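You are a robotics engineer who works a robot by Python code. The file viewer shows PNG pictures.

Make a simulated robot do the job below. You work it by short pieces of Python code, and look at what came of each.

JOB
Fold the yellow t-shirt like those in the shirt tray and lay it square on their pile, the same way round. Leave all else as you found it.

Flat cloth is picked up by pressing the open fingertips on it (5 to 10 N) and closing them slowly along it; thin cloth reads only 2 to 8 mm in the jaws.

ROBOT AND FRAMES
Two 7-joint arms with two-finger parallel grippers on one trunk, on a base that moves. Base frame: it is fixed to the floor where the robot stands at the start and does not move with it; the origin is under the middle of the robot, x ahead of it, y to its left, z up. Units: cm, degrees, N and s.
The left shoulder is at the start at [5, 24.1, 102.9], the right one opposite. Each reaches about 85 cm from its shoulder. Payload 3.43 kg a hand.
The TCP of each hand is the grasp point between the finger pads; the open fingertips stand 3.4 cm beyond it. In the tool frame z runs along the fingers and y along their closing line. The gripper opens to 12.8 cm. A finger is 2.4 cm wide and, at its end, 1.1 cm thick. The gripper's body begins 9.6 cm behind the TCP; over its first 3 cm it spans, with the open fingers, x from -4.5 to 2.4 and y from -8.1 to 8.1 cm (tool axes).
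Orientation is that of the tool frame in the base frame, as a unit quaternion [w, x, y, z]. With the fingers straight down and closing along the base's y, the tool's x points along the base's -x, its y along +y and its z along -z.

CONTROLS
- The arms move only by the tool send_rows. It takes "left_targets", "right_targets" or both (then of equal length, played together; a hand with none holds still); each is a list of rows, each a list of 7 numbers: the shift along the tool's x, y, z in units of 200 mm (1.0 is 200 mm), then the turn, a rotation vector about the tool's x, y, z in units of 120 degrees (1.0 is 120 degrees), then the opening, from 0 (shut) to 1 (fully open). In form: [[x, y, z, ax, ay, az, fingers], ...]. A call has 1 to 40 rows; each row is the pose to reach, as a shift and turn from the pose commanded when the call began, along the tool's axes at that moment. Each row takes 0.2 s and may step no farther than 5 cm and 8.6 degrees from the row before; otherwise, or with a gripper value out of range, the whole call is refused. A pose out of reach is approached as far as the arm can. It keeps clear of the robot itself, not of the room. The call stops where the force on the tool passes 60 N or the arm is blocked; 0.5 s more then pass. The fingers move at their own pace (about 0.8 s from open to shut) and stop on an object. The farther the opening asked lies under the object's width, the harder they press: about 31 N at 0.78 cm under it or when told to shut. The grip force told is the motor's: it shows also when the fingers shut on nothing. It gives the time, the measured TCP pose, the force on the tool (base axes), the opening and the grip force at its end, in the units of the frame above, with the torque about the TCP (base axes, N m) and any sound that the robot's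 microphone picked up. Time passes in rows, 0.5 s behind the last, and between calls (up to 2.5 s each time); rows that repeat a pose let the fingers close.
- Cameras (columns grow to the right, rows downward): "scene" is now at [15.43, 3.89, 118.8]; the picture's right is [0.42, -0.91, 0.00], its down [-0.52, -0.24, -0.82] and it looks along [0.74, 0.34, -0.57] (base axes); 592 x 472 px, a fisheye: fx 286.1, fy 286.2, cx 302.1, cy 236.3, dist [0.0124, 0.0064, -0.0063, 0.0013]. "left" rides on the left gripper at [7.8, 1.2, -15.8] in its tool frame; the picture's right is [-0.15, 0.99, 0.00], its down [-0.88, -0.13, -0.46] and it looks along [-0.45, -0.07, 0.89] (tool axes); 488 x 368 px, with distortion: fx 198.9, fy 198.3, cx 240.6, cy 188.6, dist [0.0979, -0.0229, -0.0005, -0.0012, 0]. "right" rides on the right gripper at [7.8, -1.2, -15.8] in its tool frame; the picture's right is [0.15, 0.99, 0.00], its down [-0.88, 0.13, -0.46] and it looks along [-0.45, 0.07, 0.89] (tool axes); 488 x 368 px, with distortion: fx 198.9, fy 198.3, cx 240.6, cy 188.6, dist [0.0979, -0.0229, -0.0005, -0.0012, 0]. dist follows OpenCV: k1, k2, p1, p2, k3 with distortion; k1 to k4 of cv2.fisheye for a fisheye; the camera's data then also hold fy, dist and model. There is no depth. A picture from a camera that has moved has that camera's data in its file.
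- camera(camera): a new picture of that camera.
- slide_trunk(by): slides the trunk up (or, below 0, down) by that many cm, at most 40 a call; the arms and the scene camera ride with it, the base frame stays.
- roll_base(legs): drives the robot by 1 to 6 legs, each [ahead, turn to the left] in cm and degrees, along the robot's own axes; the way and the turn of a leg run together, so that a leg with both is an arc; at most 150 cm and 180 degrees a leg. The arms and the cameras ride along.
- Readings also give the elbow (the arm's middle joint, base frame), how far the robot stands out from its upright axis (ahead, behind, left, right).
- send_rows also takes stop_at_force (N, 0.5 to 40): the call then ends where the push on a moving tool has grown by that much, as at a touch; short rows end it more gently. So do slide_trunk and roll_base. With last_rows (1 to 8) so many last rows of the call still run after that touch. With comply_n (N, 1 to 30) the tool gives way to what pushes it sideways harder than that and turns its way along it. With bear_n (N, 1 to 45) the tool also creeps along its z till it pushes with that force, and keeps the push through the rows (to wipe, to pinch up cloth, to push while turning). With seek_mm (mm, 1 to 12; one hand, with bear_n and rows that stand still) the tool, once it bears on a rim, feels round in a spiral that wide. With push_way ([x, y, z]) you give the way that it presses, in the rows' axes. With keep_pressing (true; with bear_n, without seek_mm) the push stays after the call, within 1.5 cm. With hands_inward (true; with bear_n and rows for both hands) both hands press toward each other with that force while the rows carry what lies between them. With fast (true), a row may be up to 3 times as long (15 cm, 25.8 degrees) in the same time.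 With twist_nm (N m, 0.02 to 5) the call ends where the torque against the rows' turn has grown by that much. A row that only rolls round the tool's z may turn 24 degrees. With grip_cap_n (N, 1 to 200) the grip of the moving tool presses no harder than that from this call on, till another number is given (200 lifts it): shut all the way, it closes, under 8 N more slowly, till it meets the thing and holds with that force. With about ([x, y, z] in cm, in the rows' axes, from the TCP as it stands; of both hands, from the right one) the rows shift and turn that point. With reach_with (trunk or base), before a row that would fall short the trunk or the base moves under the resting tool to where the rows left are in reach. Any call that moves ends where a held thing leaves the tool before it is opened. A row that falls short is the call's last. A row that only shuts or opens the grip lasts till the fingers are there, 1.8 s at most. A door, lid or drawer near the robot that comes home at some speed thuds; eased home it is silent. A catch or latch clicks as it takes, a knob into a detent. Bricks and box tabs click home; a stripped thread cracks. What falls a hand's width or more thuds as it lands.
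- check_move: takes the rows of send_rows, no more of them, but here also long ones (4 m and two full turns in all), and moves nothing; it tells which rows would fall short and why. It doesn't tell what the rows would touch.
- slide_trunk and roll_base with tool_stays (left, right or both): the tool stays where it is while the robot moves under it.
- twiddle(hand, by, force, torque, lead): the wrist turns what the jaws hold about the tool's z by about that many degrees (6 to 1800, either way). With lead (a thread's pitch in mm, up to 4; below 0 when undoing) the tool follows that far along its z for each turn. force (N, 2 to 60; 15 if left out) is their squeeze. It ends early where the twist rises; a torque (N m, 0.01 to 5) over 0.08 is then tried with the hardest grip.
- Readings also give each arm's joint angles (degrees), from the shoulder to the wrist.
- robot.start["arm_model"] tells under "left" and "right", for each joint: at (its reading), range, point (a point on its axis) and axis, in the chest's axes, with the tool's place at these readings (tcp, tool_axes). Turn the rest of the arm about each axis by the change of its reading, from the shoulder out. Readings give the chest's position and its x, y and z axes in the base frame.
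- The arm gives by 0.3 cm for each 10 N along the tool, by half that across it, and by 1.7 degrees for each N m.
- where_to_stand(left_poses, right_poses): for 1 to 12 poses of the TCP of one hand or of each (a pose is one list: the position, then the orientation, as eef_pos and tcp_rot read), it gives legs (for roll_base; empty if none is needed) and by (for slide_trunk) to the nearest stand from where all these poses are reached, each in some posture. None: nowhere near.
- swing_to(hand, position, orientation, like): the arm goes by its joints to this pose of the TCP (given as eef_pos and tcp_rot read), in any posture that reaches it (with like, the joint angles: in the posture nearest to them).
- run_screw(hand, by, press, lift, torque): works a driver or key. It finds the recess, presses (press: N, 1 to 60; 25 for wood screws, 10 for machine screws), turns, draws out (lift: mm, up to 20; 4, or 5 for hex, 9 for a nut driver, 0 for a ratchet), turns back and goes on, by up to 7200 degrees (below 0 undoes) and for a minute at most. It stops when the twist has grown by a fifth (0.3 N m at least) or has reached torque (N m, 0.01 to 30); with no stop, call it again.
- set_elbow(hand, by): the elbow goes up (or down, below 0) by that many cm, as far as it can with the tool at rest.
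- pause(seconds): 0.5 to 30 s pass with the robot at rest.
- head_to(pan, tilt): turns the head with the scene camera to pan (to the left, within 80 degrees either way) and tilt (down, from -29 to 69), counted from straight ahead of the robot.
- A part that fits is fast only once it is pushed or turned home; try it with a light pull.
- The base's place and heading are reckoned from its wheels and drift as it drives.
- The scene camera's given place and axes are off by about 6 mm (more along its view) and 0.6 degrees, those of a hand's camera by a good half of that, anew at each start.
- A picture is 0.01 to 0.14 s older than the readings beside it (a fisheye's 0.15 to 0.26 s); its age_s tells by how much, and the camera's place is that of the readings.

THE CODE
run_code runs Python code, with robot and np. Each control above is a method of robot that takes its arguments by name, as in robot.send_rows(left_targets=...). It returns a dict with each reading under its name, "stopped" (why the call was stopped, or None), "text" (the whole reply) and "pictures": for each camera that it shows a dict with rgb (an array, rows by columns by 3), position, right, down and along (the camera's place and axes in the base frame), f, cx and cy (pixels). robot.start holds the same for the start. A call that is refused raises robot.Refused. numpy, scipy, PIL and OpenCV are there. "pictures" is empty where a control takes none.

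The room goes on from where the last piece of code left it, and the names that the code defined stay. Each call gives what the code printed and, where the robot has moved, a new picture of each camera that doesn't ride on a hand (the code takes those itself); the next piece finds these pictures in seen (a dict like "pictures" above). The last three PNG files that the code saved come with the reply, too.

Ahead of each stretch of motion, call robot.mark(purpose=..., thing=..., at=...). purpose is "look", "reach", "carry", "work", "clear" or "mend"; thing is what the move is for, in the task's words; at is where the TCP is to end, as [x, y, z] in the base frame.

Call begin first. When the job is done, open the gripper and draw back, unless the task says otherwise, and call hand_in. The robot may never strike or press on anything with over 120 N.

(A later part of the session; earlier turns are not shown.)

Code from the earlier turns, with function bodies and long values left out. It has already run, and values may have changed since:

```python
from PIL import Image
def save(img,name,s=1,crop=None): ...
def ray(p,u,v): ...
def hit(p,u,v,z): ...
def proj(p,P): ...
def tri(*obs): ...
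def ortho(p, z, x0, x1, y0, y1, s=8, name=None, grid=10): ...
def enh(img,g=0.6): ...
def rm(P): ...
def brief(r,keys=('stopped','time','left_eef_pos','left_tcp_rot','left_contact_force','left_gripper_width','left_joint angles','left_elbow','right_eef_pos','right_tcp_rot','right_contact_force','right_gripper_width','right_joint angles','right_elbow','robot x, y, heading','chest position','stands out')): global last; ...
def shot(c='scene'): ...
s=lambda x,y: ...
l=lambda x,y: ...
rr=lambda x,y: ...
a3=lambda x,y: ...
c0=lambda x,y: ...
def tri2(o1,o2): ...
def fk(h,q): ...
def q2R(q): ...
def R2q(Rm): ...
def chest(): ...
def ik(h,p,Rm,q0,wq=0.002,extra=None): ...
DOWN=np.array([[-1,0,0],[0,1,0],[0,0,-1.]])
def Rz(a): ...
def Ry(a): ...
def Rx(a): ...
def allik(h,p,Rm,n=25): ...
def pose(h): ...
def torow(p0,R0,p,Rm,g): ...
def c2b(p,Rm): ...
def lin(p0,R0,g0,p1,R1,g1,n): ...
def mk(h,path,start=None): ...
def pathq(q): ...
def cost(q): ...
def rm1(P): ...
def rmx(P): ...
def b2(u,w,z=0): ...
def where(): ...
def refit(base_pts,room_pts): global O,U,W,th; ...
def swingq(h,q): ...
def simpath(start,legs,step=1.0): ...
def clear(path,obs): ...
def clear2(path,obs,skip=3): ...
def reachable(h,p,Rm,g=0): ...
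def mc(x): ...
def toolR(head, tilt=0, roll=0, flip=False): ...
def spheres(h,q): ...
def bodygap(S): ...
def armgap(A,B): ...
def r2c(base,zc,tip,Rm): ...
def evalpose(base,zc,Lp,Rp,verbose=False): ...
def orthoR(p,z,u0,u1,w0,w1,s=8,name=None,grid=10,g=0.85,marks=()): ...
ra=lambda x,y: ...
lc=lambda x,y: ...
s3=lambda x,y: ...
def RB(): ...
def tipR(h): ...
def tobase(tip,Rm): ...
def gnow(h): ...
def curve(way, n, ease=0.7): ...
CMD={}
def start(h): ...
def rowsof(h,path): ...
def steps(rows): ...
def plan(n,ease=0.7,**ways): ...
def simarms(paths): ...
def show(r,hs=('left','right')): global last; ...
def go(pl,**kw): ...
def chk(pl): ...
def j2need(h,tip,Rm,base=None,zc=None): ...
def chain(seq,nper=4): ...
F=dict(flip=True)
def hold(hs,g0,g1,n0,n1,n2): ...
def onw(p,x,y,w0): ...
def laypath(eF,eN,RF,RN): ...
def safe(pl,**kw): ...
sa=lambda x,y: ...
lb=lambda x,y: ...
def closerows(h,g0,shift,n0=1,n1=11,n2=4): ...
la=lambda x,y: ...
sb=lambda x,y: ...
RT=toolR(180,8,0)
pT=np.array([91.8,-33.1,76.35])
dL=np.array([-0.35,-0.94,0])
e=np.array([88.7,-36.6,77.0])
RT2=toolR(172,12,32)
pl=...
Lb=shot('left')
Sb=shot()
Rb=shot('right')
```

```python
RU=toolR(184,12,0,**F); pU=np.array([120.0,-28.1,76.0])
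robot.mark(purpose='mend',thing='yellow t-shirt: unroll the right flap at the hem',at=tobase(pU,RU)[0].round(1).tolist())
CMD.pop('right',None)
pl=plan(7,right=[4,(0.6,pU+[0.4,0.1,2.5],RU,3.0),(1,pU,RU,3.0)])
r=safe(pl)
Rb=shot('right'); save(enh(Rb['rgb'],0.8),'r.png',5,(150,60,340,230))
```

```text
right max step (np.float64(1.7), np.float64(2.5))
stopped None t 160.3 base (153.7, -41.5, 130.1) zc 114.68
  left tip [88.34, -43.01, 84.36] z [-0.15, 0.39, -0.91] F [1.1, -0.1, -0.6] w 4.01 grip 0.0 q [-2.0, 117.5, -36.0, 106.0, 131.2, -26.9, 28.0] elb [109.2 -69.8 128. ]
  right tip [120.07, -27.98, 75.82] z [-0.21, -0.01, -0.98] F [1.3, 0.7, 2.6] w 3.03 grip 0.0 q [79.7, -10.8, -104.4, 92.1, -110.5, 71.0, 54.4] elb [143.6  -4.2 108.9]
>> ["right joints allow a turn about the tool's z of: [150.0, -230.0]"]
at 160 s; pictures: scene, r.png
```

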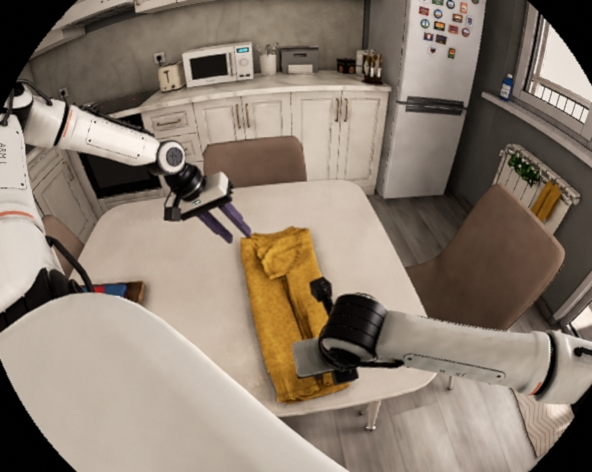

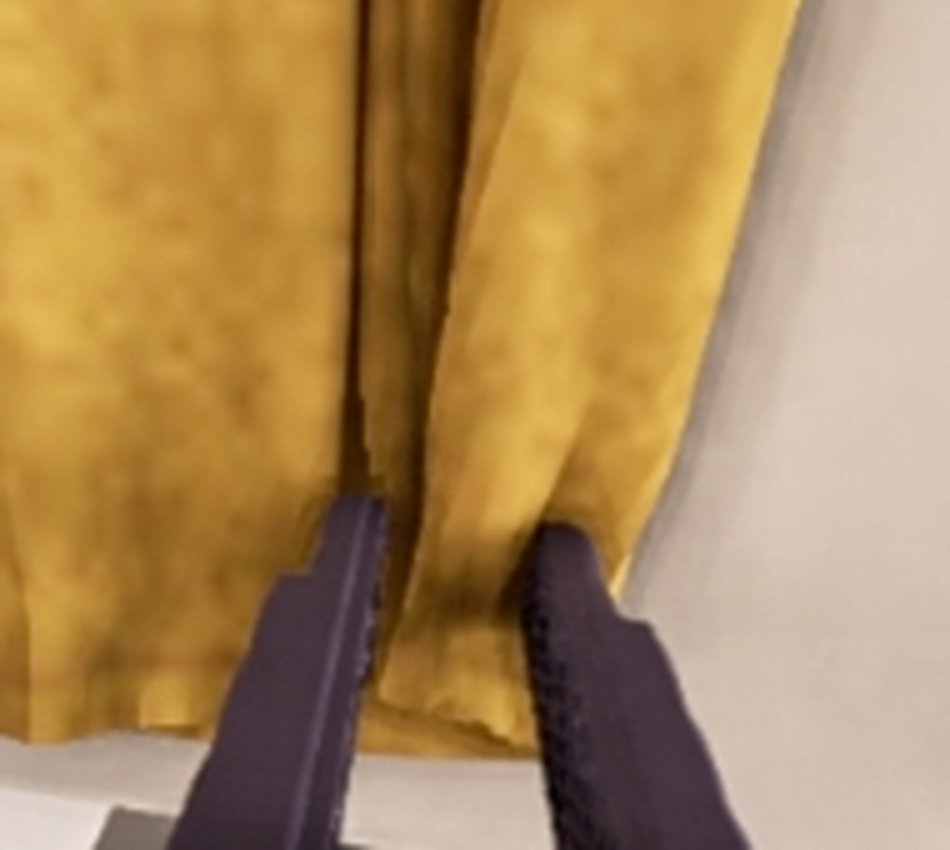

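```python
CMD.pop('right',None); u0,_=tipR('right')
pl=plan(10,ease=0,right=[3.0,(0.75,u0+[0.05,-0.9,0.1],RU,0),(1,u0+[0.05,-0.95,0.15],RU,0)])
r=safe(pl)
pl=plan(5,right=[0,(0.5,u0+[0,0.3,2.0],toolR(184,12,-4,**F),0),(1,np.array([119.9,-24.6,78.8]),toolR(185,12,-10,**F),0)])
r=safe(pl)
Rb=shot('right');Sb=shot(); save(enh(Rb['rgb'],0.8),'r.png',4,(120,0,360,230)); save(enh(Sb['rgb'],0.7),'a.png',5,(230,215,400,410))
```

```text
right max step (np.float64(0.2), np.float64(0.1))
stopped None t 172.3 base (153.7, -41.5, 130.1) zc 114.67
  left tip [88.35, -43.01, 84.35] z [-0.15, 0.39, -0.91] F [-0.8, -0.5, 0.7] w 4.01 grip 0.2 q [-2.0, 117.5, -36.0, 106.0, 131.2, -26.9, 28.0] elb [109.2 -69.8 128. ]
  right tip [119.93, -29.02, 75.96] z [-0.21, -0.01, -0.98] F [-0.2, 0.4, 1.3] w 0.58 grip 4.3 q [79.7, -12.3, -104.4, 91.9, -110.8, 71.5, 55.2] elb [143.1  -5.3 108.8]
>> ["right joints allow a turn about the tool's z of: [150.0, -210.0]"]
right max step (np.float64(1.7), np.float64(2.9))
stopped None t 173.8 base (153.7, -41.5, 130.1) zc 114.67
  left tip [88.34, -43.01, 84.34] z [-0.15, 0.39, -0.91] F [-0.2, -0.1, 0.5] w 4.01 grip 0.1 q [-1.9, 117.5, -36.0, 106.0, 131.2, -26.9, 27.9] elb [109.2 -69.8 128. ]
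  right tip [119.81, -24.64, 78.67] z [-0.19, -0.19, -0.96] F [-0.2, -0.6, 0.4] w 0.34 grip 31.0 q [79.5, 0.2, -97.7, 93.0, -101.0, 67.3, 40.5] elb [147.3  -0.4 108.8]
>> ["right joints allow a turn about the tool's z of: [160.0, -210.0]"]
at 174 s; pictures: scene, r.png, a.png
```

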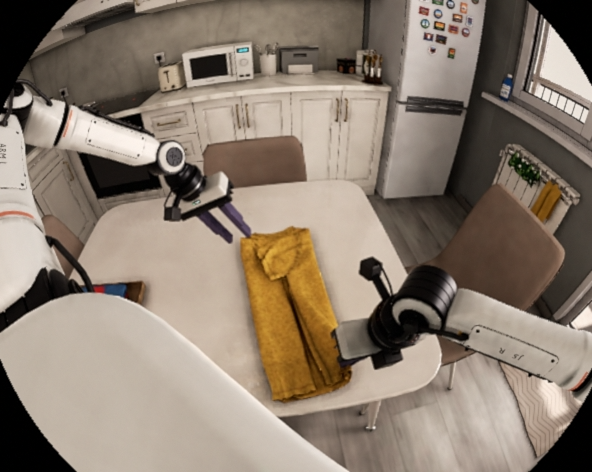

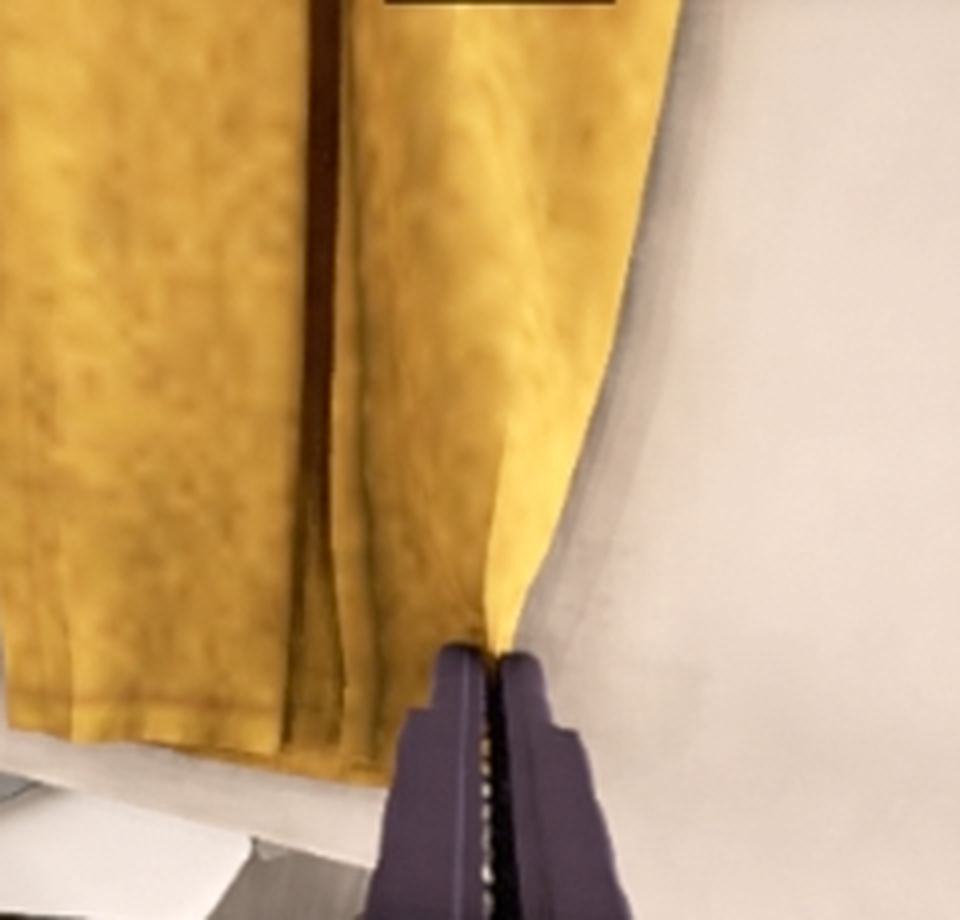

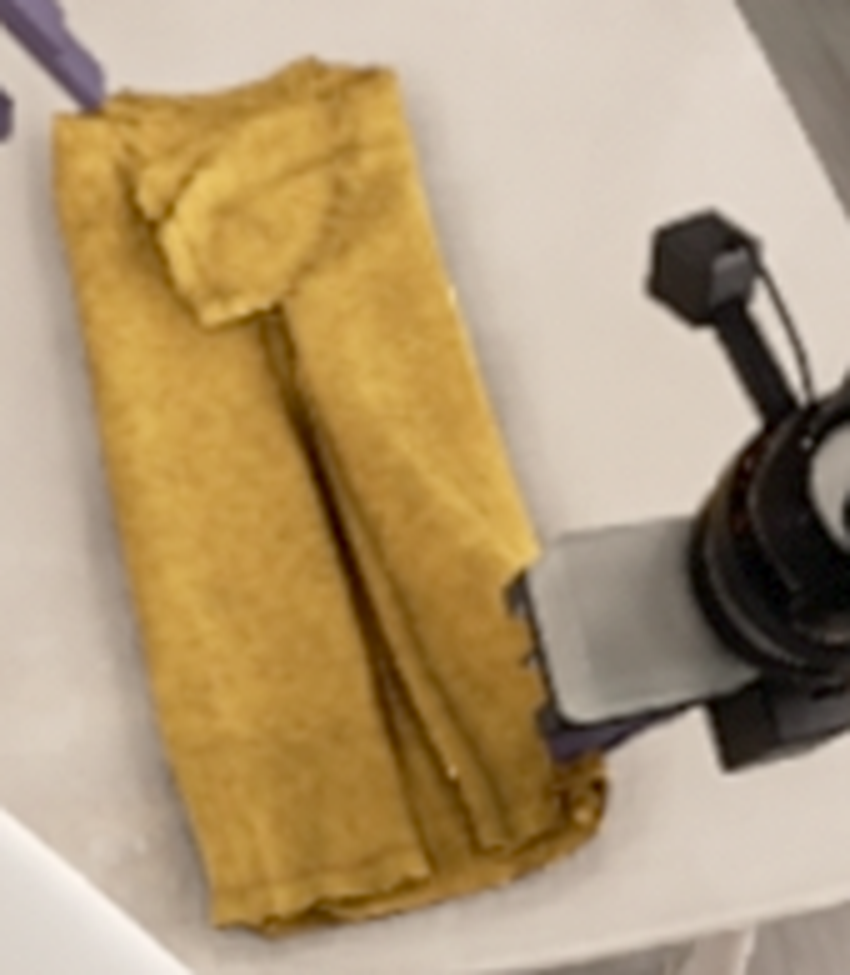

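```python
print([rm1(hit(Rb,120+x/4,y/4,76.1))[:2].tolist() for x,y in [(8,725),(282,750),(340,755)]])
RU2=toolR(187,12,-30,**F); eU=np.array([119.5,-20.9,76.3])
pl=plan(7,right=[0,(0.5,[119.7,-22.2,77.8],toolR(186,12,-21,**F),0),(1,eU,RU2,0)])
r=safe(pl)
Rb=shot('right');Sb=shot(); save(enh(Rb['rgb'],0.8),'r.png',3,(40,0,360,230)); orthoR(Sb,76,70,132,-55,2,14,'a.png',5)
```

```text
[[125.3, -39.1], [123.8, -30.4], [123.4, -28.6]]
right max step (np.float64(1.1), np.float64(3.9))
stopped None t 175.5 base (153.7, -41.5, 130.1) zc 114.67
  left tip [88.35, -43.01, 84.34] z [-0.15, 0.39, -0.91] F [-0.5, 0.3, -0.3] w 4.01 grip 0.1 q [-2.0, 117.5, -36.0, 106.0, 131.2, -26.9, 28.0] elb [109.2 -69.8 128. ]
  right tip [119.5, -20.96, 76.26] z [-0.15, -0.51, -0.85] F [0.5, 0.2, -0.4] w 0.34 grip 31.0 q [68.8, 8.3, -89.7, 77.2, -81.8, 65.1, 8.8] elb [152.1   1.4 103.5]
>> ["right joints allow a turn about the tool's z of: [200.0, -180.0]"]
at 176 s; pictures: scene, r.png, a.png
```

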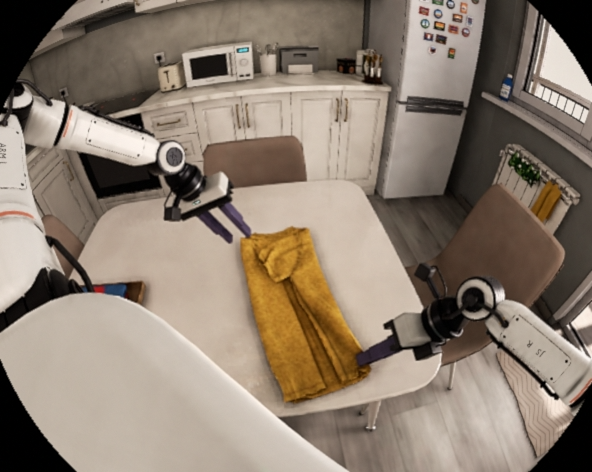

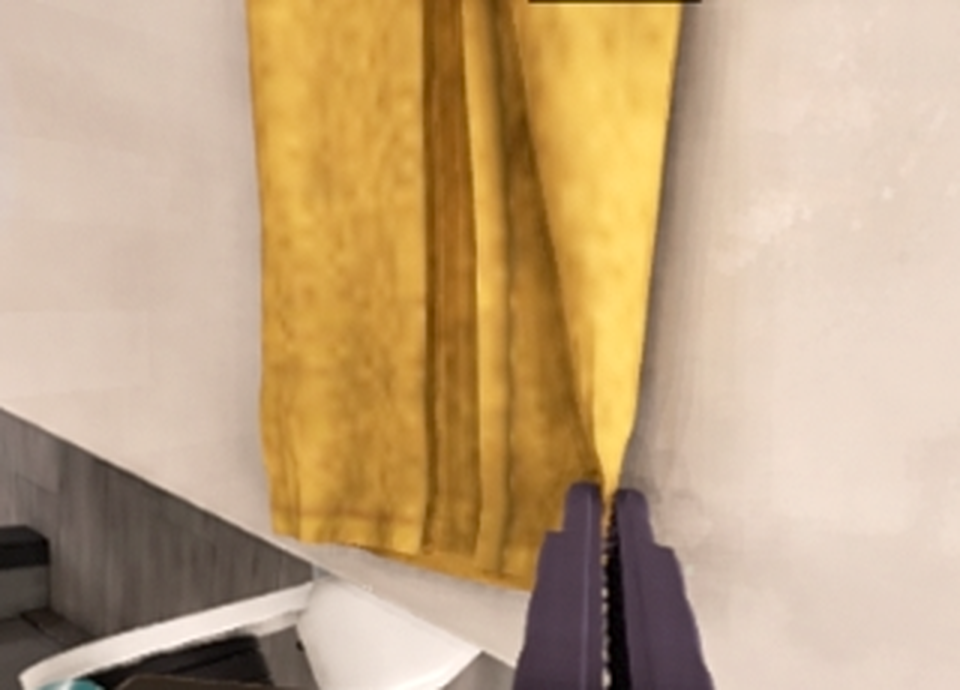

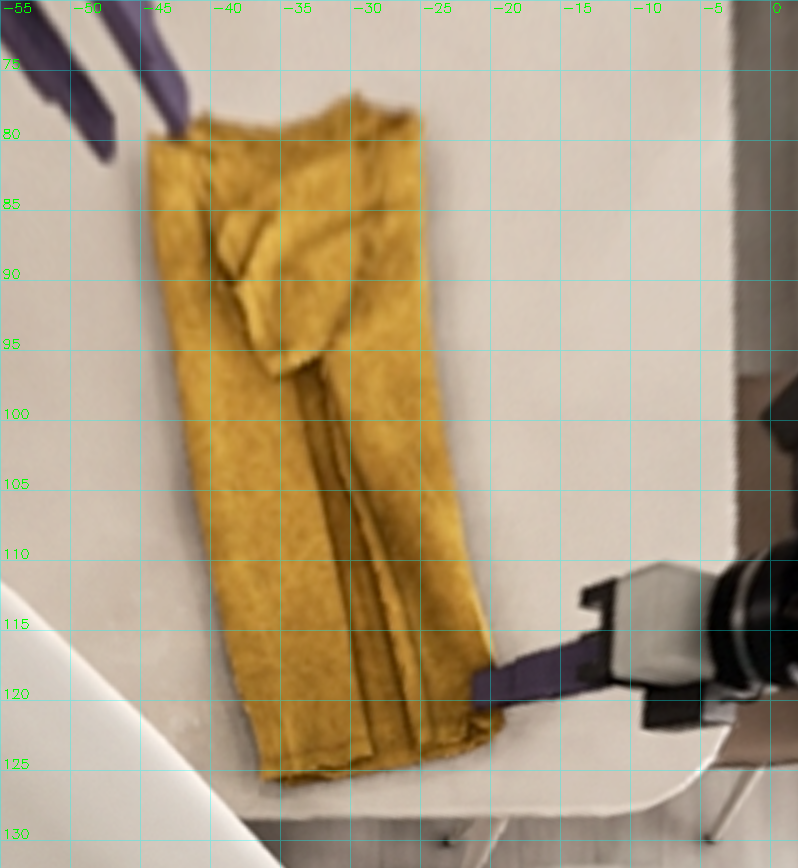

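```python
nR=np.array([-0.17,0.985,0])
robot.mark(purpose='clear',thing='yellow t-shirt: let go of the flap',at=b2(119,-14,86))
pl=plan(12,ease=0.2,right=[0,(0.25,eU+0.7*nR+[0,0,0],RU2,1.6),(0.62,eU+4.2*nR+[0,0,0.0],RU2,1.9),(0.75,eU+5.2*nR+[0,0,1.5],RU2,2.2),(1,eU+5.5*nR+[0,0,8],toolR(187,10,-18,**F),4)])
r=safe(pl)
Rb=shot('right');Sb=shot(); save(enh(Rb['rgb'],0.8),'r.png',3,(40,0,360,230)); orthoR(Sb,76,70,132,-55,2,14,'a.png',5)
```

```text
right max step (np.float64(2.5), np.float64(5.3))
stopped None t 178.5 base (153.7, -41.5, 130.1) zc 114.67
  left tip [88.35, -43.01, 84.33] z [-0.15, 0.39, -0.91] F [1.4, -0.1, -0.1] w 4.01 grip 0.1 q [-2.0, 117.5, -36.0, 106.0, 131.2, -26.9, 28.0] elb [109.2 -69.8 128. ]
  right tip [118.48, -15.5, 84.17] z [-0.14, -0.32, -0.94] F [0.2, -0.8, -0.5] w 3.93 grip 0.0 q [81.9, 8.1, -88.6, 80.3, -83.1, 74.5, 14.8] elb [150.7   2.6 110.1]
>> ["right joints allow a turn about the tool's z of: [160.0, -180.0]"]
at 179 s; pictures: scene, r.png, a.png
```

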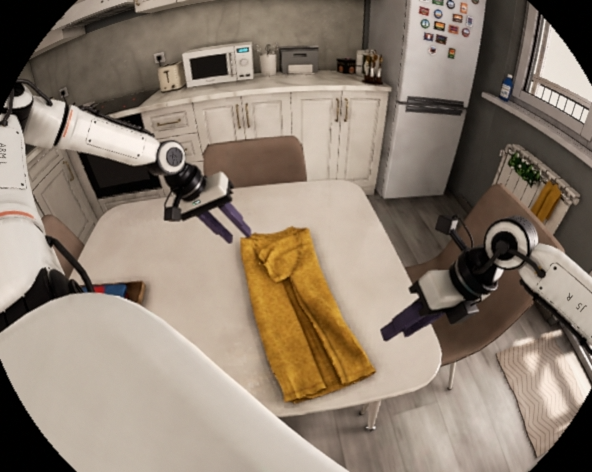

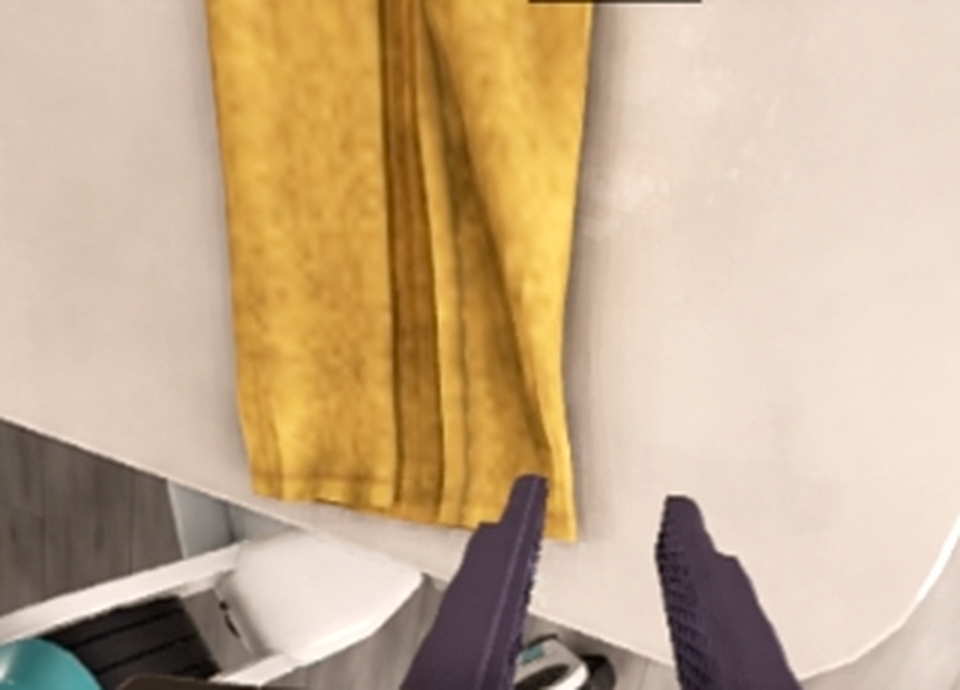

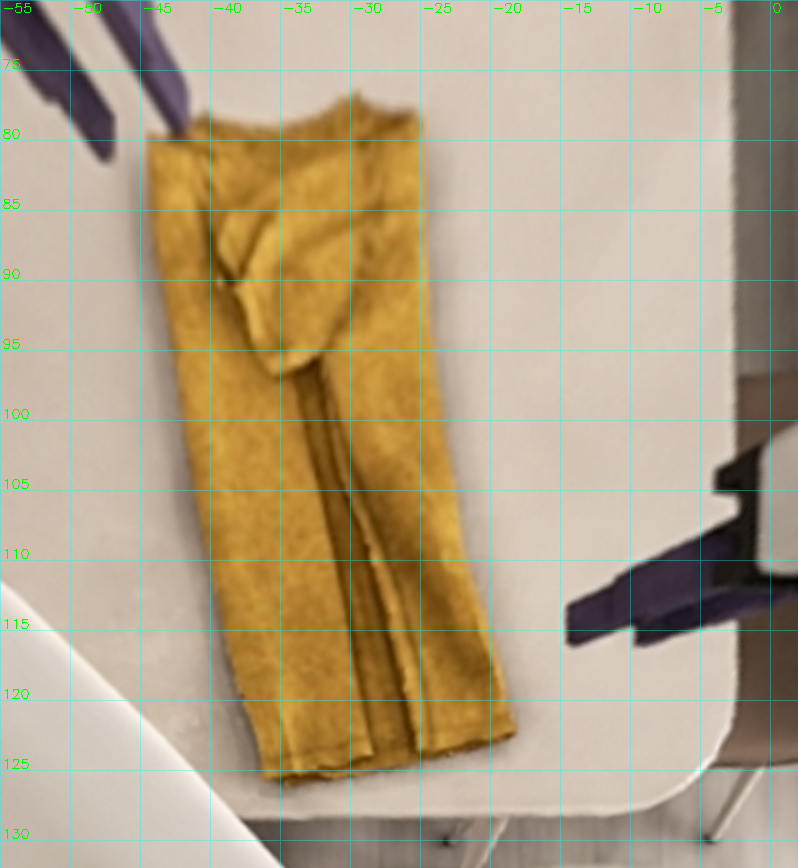

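```python
robot.mark(purpose='reach',thing='yellow t-shirt: hem, for the fold in half',at=b2(121,-21,87))
r=robot.roll_base(legs=[[0,48]],tool_stays='right'); CMD.clear(); show(r)
r=robot.head_to(pan=0,tilt=50); show(r,())
Sc=shot(); Lc=shot('left'); Rc=shot('right'); orthoR(Sc,75.6,60,135,-105,5,9,'a.png',5); save(enh(Lc['rgb'],0.85),'l.png',2)
```

```text
stopped None t 185.8 base (153.6, -41.5, 176.8) zc 114.46
  left tip [109.91, -90.0, 84.27] z [-0.39, 0.15, -0.91] F [-0.1, -0.1, 0.9] w 4.01 grip 0.1 q [-1.4, 117.7, -36.2, 106.5, 130.2, -27.0, 29.5] elb [143.6 -93.1 128.1]
  right tip [119.15, -14.75, 84.3] z [-0.15, -0.32, -0.94] F [0.5, -0.7, -0.9] w 3.93 grip 0.0 q [79.4, 82.4, -89.7, 130.0, -89.6, 63.8, 38.5] elb [145.6  13.6 113.3]
stopped None t 187.3 base (153.6, -41.5, 176.8) zc 114.46
at 187 s; pictures: scene, a.png, l.png
```

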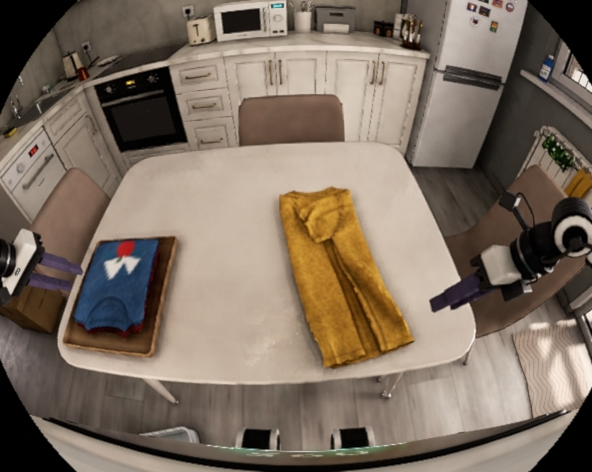

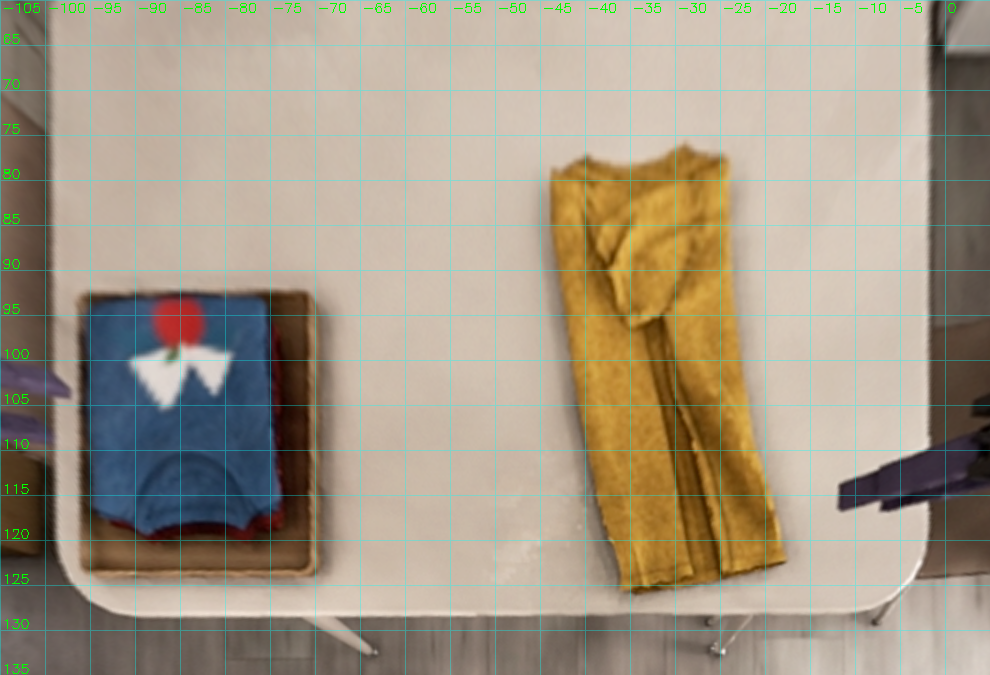

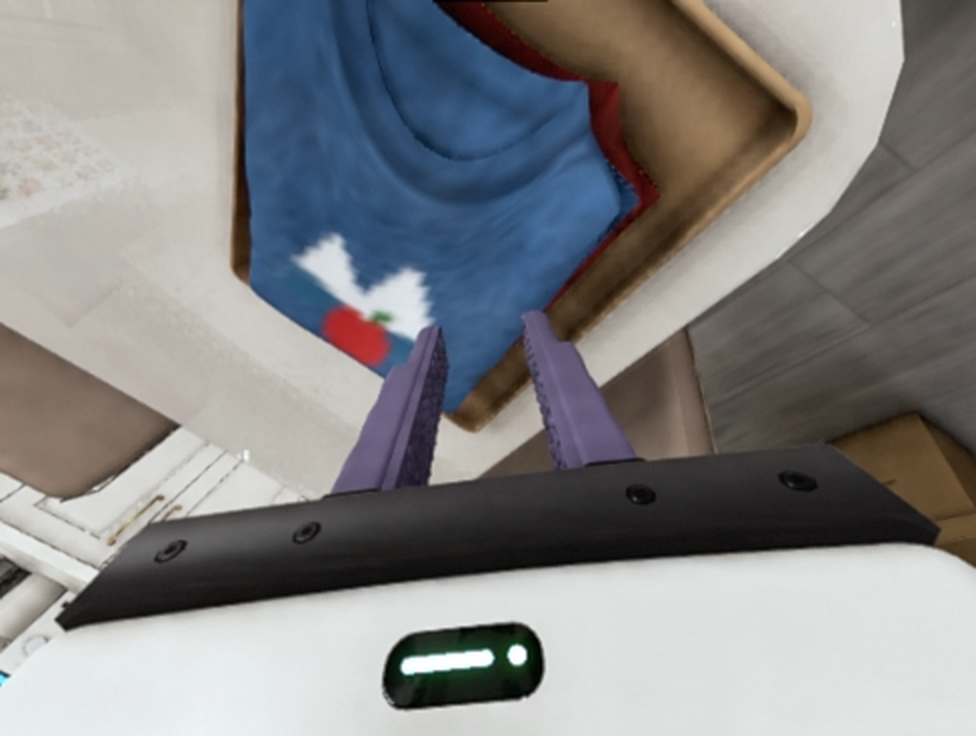

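```python
save(enh(Sc['rgb'],0.8),'a.png',8,(55,225,190,365))
def Rh(side,axis,fwd=0,out=0):
    # closing along 'axis'; camera outward; fwd: fingers point along axis; out: hand leans outward
    s=1 if side=='left' else -1
    return Rz(axis)@Ry(-fwd)@Rx(-s*out)@Rz(-s*90)@DOWN
print(Rh('left',180,20,10)[:,2],Rh('left',180,20,10)[:,0],Rh('right',180,20,10)[:,2],Rh('right',180,20,10)[:,0])
hemL=np.array([125.7,-35.9,0]);hemR=np.array([122.4,-17.7,0]); ax=np.array([np.cos(np.radians(190.3)),np.sin(np.radians(190.3)),0]); rt=np.array([ax[1],-ax[0],0])
print(rt)
qL=hemL+3.1*rt+0.8*ax+[0,0,75.4]; qR=hemR-3.1*rt+0.8*ax+[0,0,75.4]; print(qL,qR)
AL=Rh('left',190,0,12); AR=Rh('right',190,0,12)
endL=np.array([83.5,-39.9,78.3]); endR=np.array([82.3,-27.9,78.3])
seq=[('mid',([119,-62,90],toolR(160,10,15)),([120,-17,84],toolR(145,8,-12,**F))),
     ('hover',(qL+[0,0,6],AL),(qR+[0,0,6],AR)),('pinch',(qL,AL),(qR,AR)),
     ('apex',([103,-36.5,91],Rh('left',188,10,12)),([101,-24.5,91],Rh('right',188,10,12))),
     ('end',(endL,Rh('left',186,28,14)),(endR,Rh('right',186,28,14))),
     ('stroke',(endL+[-4,-0.4,0],Rh('left',186,38,14)),(endR+[-4,-0.4,0],Rh('right',186,38,14)))]
chain(seq,5)
```

```text
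[-0.3  0.2 -0.9] [-0.1 -1.  -0.2] [-0.3 -0.2 -0.9] [-0.1  1.  -0.2]
[-0.2  1.   0. ]
[124.4 -33.   75.4] [122.2 -20.9  75.4]
[('mid', 5), ('hover', 10), ('pinch', 15), ('apex', 20), ('end', 25), ('stroke', 30)]
every row is in reach
   mid (np.float64(26.7), np.float64(75.8)) (np.float64(24.2), np.float64(67.4))
   hover (np.float64(35.2), np.float64(7.1)) (np.float64(29.6), np.float64(59.8))
   pinch (np.float64(36.8), np.float64(7.9)) (np.float64(31.5), np.float64(57.8))
   apex (np.float64(45.7), np.float64(12.5)) (np.float64(45.3), np.float64(36.7))
   end (np.float64(56.2), np.float64(4.8)) (np.float64(57.7), np.float64(13.0))
   stroke (np.float64(57.0), np.float64(3.1)) (np.float64(58.5), np.float64(10.7))
at 187 s; pictures: scene, a.png
```

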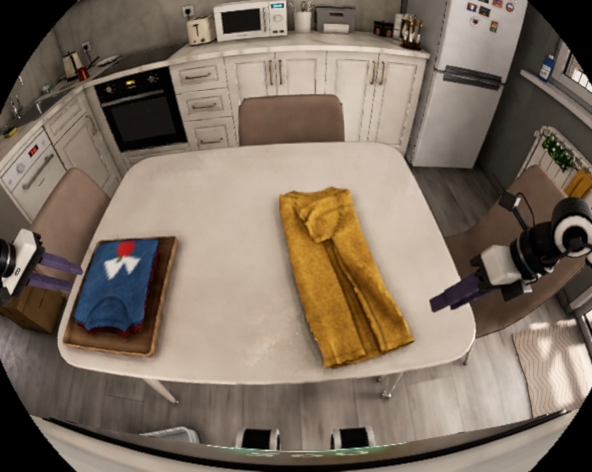

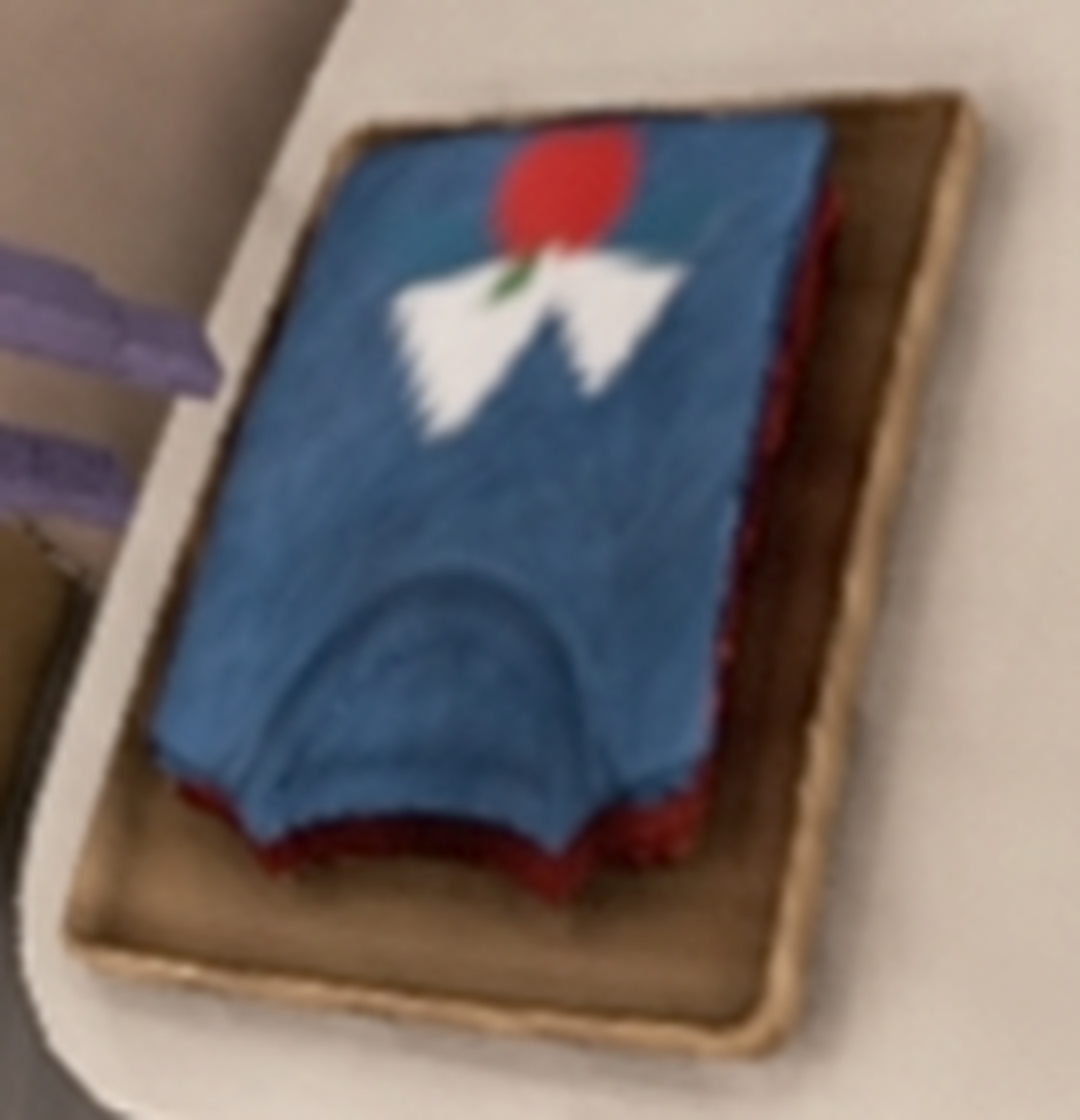

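```python
sc=lambda x,y:(Sc,55+x/8,225+y/8); lc=lambda x,y:(Lc,x/2,y/2)
for n,o in dict(tipL=[sc(268,845),lc(588,83)],cornL=[sc(152,738),lc(625,205)],bigpeak=[sc(428,438),lc(408,268)],smallpeak=[sc(592,398),lc(337,233)],foldL=[sc(372,150),lc(450,412)],foldR=[sc(825,120),lc(251,287)],trayNL=[sc(70,945),lc(808,110)],trayFL=[sc(345,132),lc(474,432)],trayFR=[sc(968,95),lc(233,270)]).items():
    X,e=tri(*o);print(n,rm1(X),e)
for z in (79,80): print(z,[rm1(hit(*o,z))[:2].tolist() for o in (sc(268,845),sc(552,852),sc(152,738),sc(708,755),sc(372,150),sc(825,120),sc(590,118))])
tl,Rl0=tipR('left'); tr,Rr0=tipR('right')
pl=plan(24,left=[4,(0.18,tl+[1.5,7,3],toolR(208,13,20),4),(0.55,[119,-58,89],toolR(155,11,12),4),(1,qL+[0,0,5.5],AL,4.2)],right=[4,(0.5,[120.5,-17.5,84],toolR(145,6,-14,**F),4),(1,qR+[0,0,5.5],AR,4.2)])
robot.mark(purpose='reach',thing='yellow t-shirt: hem, for the fold in half',at=tobase(qL,AL)[0].round(1).tolist())
simarms(pl[1]); chk(pl)
```

```text
tipL [119.8 -87.3  76.7] [0.15, 0.15]
cornL [117.4 -92.   77.9] [0.15, 0.15]
bigpeak [107.5 -84.   79.2] [0.34, 0.34]
smallpeak [105.7 -78.9  78.5] [0.26, 0.26]
foldL [ 95.4 -92.5  77.6] [0.13, 0.13]
foldR [ 95.8 -73.7  78.6] [0.15, 0.15]
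trayNL [123.4 -95.6  75.3] [0.01, 0.01]
trayFL [ 93.1 -95.8  76. ] [0.21, 0.21]
trayFR [ 93.1 -70.2  76.1] [0.06, 0.06]
79 [[120.8, -85.2], [120.1, -75.6], [118.0, -90.9], [117.2, -71.5], [96.8, -90.9], [96.4, -73.3], [95.8, -82.2]]
80 [[121.1, -84.3], [120.5, -74.9], [118.4, -89.9], [117.6, -70.9], [97.6, -89.8], [97.2, -72.6], [96.7, -81.3]]
left max step (np.float64(4.3), np.float64(9.3))
right max step (np.float64(0.5), np.float64(4.9))
gaps arm/body [17.2  8.7 12.3] lowest link 101.5 {'left': array([-65. , 146. ,  57.3, 136.2,  85.8, -40.5,  22.5]), 'right': array([ 75. ,  63.7, -88.8, 129.5, -95.6,  75.3, 141.9])}
left hand would fall short: row 18, 19, 20, 21, 22, 23, 24 (row 18: joint 1, 2 at its end (1 is at the shoulder); short by 2.9 cm and 6.0 degrees; another posture of the arm reaches the last pose; with reach_with the robot looks for a place from which the rows are in reach)
at 187 s; pictures: scene
```

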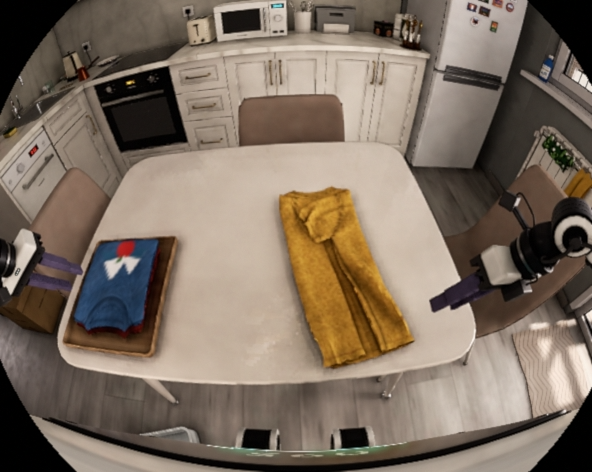

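```python
import io,contextlib
Rway=[4,(0.5,[120.5,-17.5,84],toolR(145,6,-14,**F),4),(1,qR+[0,0,5.5],AR,4.2)]
opts=[[(0.25,[110,-76,86],toolR(200,25,35),4),(0.6,[115,-52,84],toolR(150,25,20),4)],
      [(0.25,[106,-76,86],toolR(200,25,30),4),(0.6,[110,-50,84],toolR(150,20,10),4)],
      [(0.25,[106,-76,85],toolR(195,20,15),4),(0.6,[112,-52,82],toolR(145,10,0),4)],
      [(0.25,[108,-76,85],toolR(195,35,30),4),(0.6,[114,-50,82],toolR(145,35,15),4)],
      [(0.5,[112,-60,85],toolR(160,15,10),4)]]
good=[]
for o in opts:
    pl=plan(28,ease=0.5,left=[4]+o+[(1,qL+[0,0,5.5],AL,4.2)],right=Rway); t=robot.check_move(**pl[0])['text']; print(t[:150]); 
    if 'every' in t: good.append(pl); simarms(pl[1])
```

```text
left max step (np.float64(3.2), np.float64(7.8))
right max step (np.float64(0.4), np.float64(4.0))
every row is in reach
gaps arm/body [16.7  8.7 12.3] lowest link 100.0 {'left': array([-65. , 146. ,  57.3, 136.2,  85.7, -40.5,  22.5]), 'right': array([ 75. ,  63.7, -88.8, 129.5, -95.6,  75.2, 141.9])}
left max step (np.float64(3.6), np.float64(8.3))
right max step (np.float64(0.4), np.float64(4.0))
every row is in reach
gaps arm/body [16.4  8.7 12.3] lowest link 101.4 {'left': array([-65. , 146. ,  57.3, 136.1,  85.8, -40.5,  22.5]), 'right': array([ 75. ,  63.7, -88.8, 129.5, -95.6,  75.2, 141.9])}
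left max step (np.float64(3.4), np.float64(7.7))
right max step (np.float64(0.4), np.float64(4.0))
left hand would fall short: row 17, 18, 19, 20, 21, 22, 23, 24, 25, 26, 27, 28 (row 17: joint 1, 2 at its end (1 is at the shoulder); short by 1.1 cm 
left max step (np.float64(3.6), np.float64(7.7))
right max step (np.float64(0.4), np.float64(4.0))
every row is in reach
gaps arm/body [21.6  9.3 12.3] lowest link 95.8 {'left': array([-63.7, 146. ,  28.1, 133. , 163. ,   3.5, -74.6]), 'right': array([ 75. ,  63.7, -88.8, 129.5, -95.6,  75.2, 141.9])}
left max step (np.float64(2.6), np.float64(5.4))
right max step (np.float64(0.4), np.float64(4.0))
left hand would fall short: row 20, 21, 22, 23, 24, 25, 26, 27, 28 (row 20: joint 1, 2 at its end (1 is at the shoulder); short by 1.0 cm and 2.0 degr
at 187 s; pictures: scene
```

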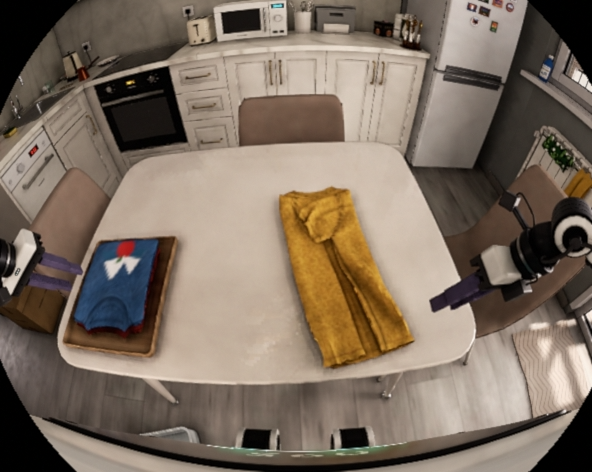

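```python
def extend(pl,seq,nper):
    rows,paths=pl; P={h:list(paths[h]) for h in paths}
    for name,Lp,Rp in seq:
        for h,(t,Rm) in (('left',Lp),('right',Rp)):
            P[h]+=curve([(0,P[h][-1][0],P[h][-1][1],4),(1,np.array(t,float),Rm,4)],nper,0)
    return robot.check_move(**{h+'_targets':rowsof(h,P[h]) for h in P})['text']
okpl=None
for pl in good:
    t=extend(pl,seq[2:],3); print(t[:200])
    if 'every' in t and okpl is None: okpl=pl
if okpl:
    r=safe(okpl)
    La=shot('left');Ra=shot('right');Sa=shot(); save(enh(La['rgb'],0.85),'l.png',2);save(Ra['rgb'],'r.png',2)
    a=orthoR(La,75.6,112,132,-42,-12,24,None,5,marks=[qL,qR]); b=orthoR(Ra,75.6,112,132,-42,-12,24,None,5,marks=[qL,qR]); Image.fromarray(np.vstack([a,b])).save('a.png')
```

```text
every row is in reach
every row is in reach
every row is in reach
stopped None t 194.4 base (153.6, -41.5, 176.8) zc 114.46
  left tip [124.31, -33.07, 81.03] z [-0.04, 0.21, -0.98] F [0.4, 0.3, 0.3] w 4.13 grip 0.2 q [56.0, 8.7, -76.1, 117.0, 57.3, -99.6, 20.9] elb [121.  -66.5  97.7]
  right tip [122.03, -20.79, 80.79] z [0.03, -0.2, -0.98] F [-0.1, -0.1, -0.1] w 4.15 grip 0.0 q [74.0, 63.5, -87.9, 129.6, -96.2, 75.5, 142.4] elb [136.3  10.5 110.2]
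>> ["left joints allow a turn about the tool's z of: [200.0, -160.0]", "right joints allow a turn about the tool's z of: [30.0, -310.0]"]
at 194 s; pictures: scene, l.png, r.png, a.png
```

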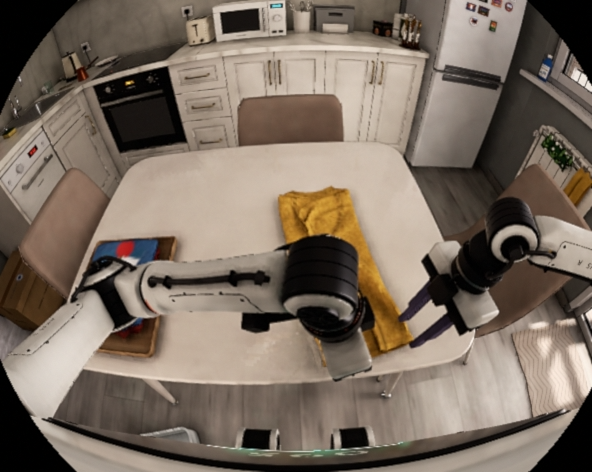

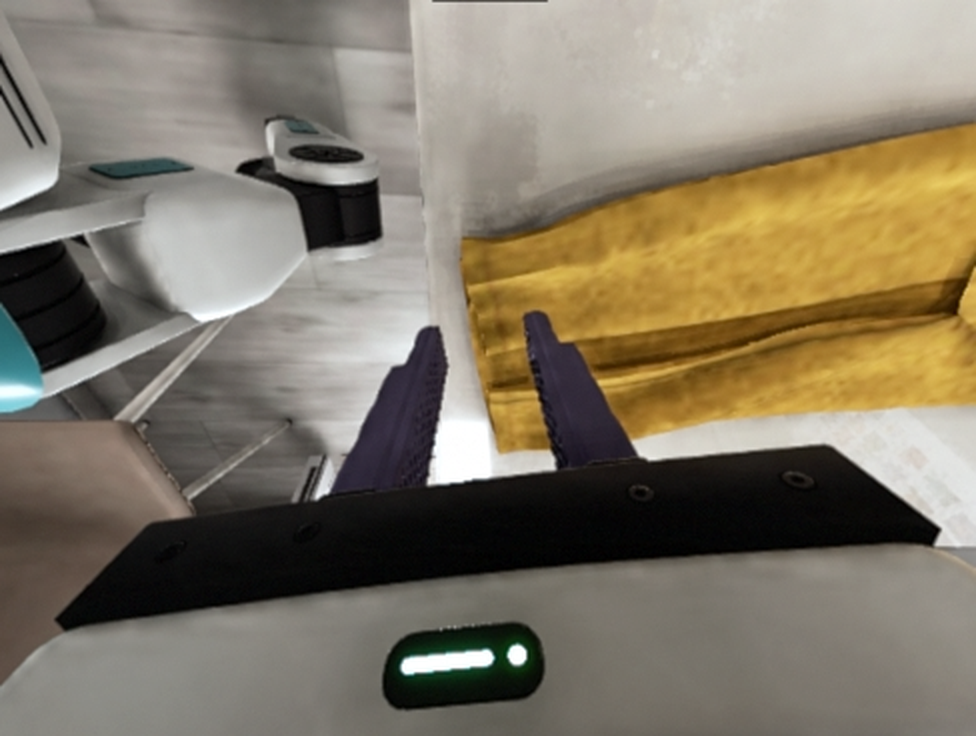

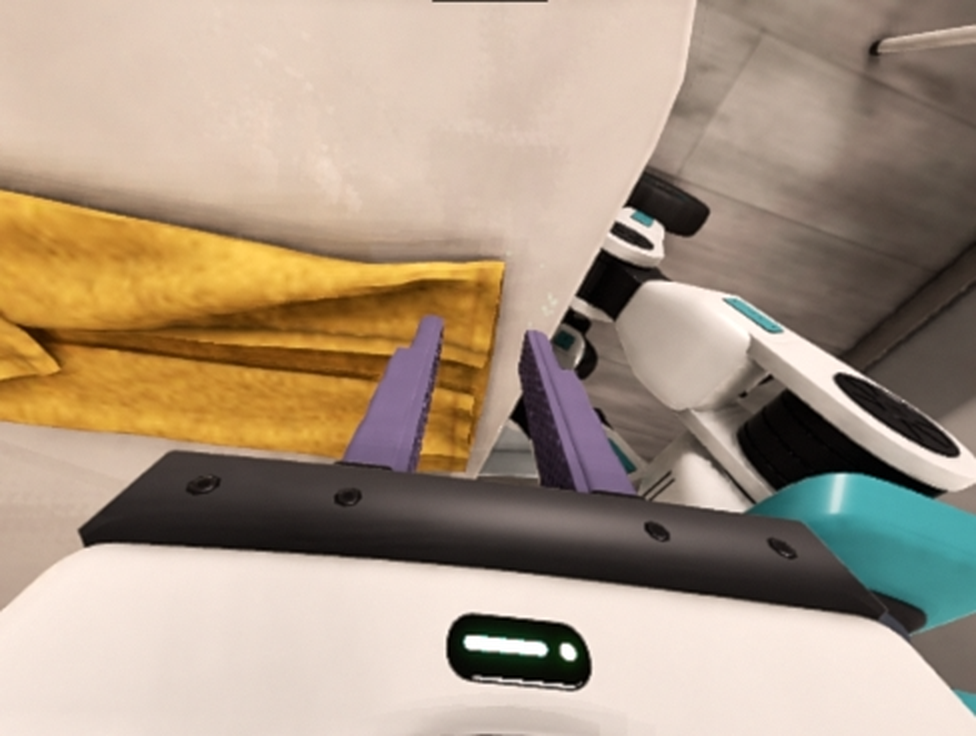

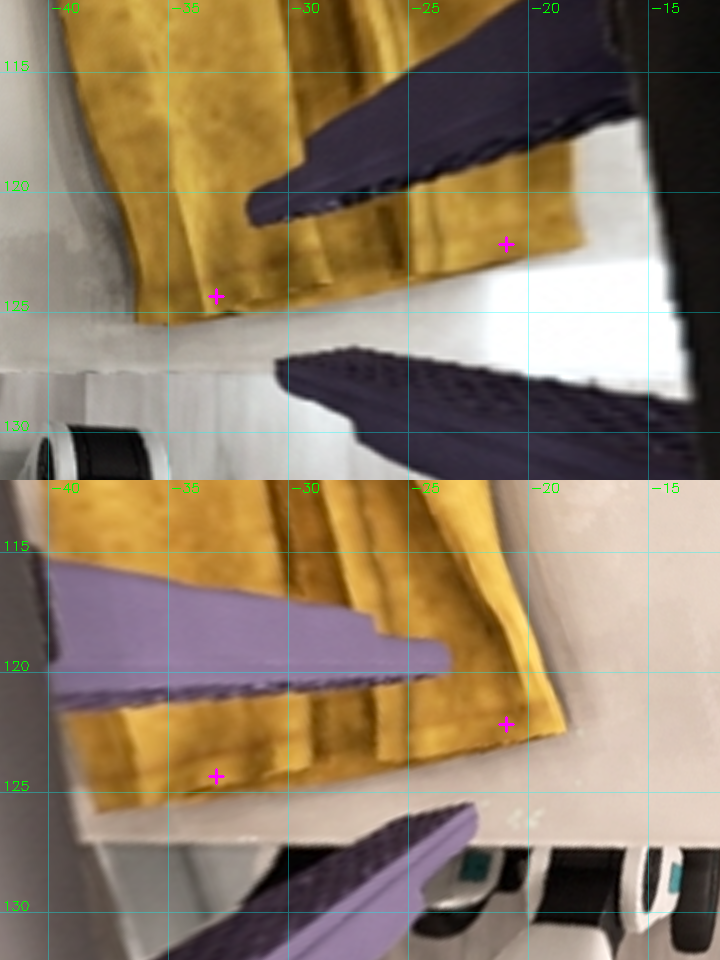

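```python
qL=np.array([123.9,-32.6,75.5]); qR=np.array([121.9,-21.4,75.5])
pl=plan(6,left=[4.1,(1,qL-0.6*AL[:,2],AL,4.0)],right=[4.1,(1,qR-0.6*AR[:,2],AR,4.0)])
r=safe(pl)
CMD.clear()
r=robot.send_rows(left_targets=closerows('left',4.0,1.3*ax,6,11,4),right_targets=closerows('right',4.0,1.3*ax,6,11,4),bear_n=8); show(r)
La=shot('left');Ra=shot('right');Sa=shot(); save(enh(La['rgb'],0.85),'l.png',2);save(Ra['rgb'],'r.png',2)
```

```text
left max step (np.float64(1.1), np.float64(0.0))
right max step (np.float64(1.1), np.float64(0.0))
stopped None t 196.1 base (153.6, -41.5, 176.8) zc 114.46
  left tip [123.92, -32.73, 76.34] z [-0.04, 0.21, -0.98] F [-0.0, 0.1, -0.2] w 4.13 grip 0.0 q [52.4, 10.0, -80.4, 113.0, 52.1, -93.6, 17.7] elb [122.6 -67.7  95.8]
  right tip [121.92, -21.26, 76.08] z [0.04, -0.2, -0.98] F [0.2, -0.1, 0.3] w 4.05 grip 0.2 q [68.2, 61.0, -90.9, 125.7, -103.0, 70.7, 141.5] elb [135.9  10.1 108.3]
>> ["left joints allow a turn about the tool's z of: [210.0, -180.0]", "right joints allow a turn about the tool's z of: [30.0, -310.0]"]
stopped None t 200.5 base (153.6, -41.5, 176.8) zc 114.43
  left tip [122.82, -32.55, 75.46] z [-0.04, 0.22, -0.98] F [1.4, 0.1, 6.1] w 0.31 grip 31.3 q [52.3, 10.7, -80.3, 110.8, 51.8, -91.4, 15.2] elb [122.3 -67.8  95.9]
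  right tip [120.56, -21.72, 75.48] z [0.03, -0.21, -0.98] F [2.1, 0.9, 9.6] w 0.4 grip 20.0 q [67.6, 59.0, -90.4, 122.7, -102.8, 70.2, 140.7] elb [134.8   9.1 107.7]
>> ['left_mean force: [1.95, 1.38, 8.7]', 'right_mean force: [1.79, 1.3, 8.13]', "left joints allow a turn about the tool's z of: [210.0, -170.0]", "right joints allow a turn about the tool's z of: [30.0, -310.0]"]
at 201 s; pictures: scene, l.png, r.png
```

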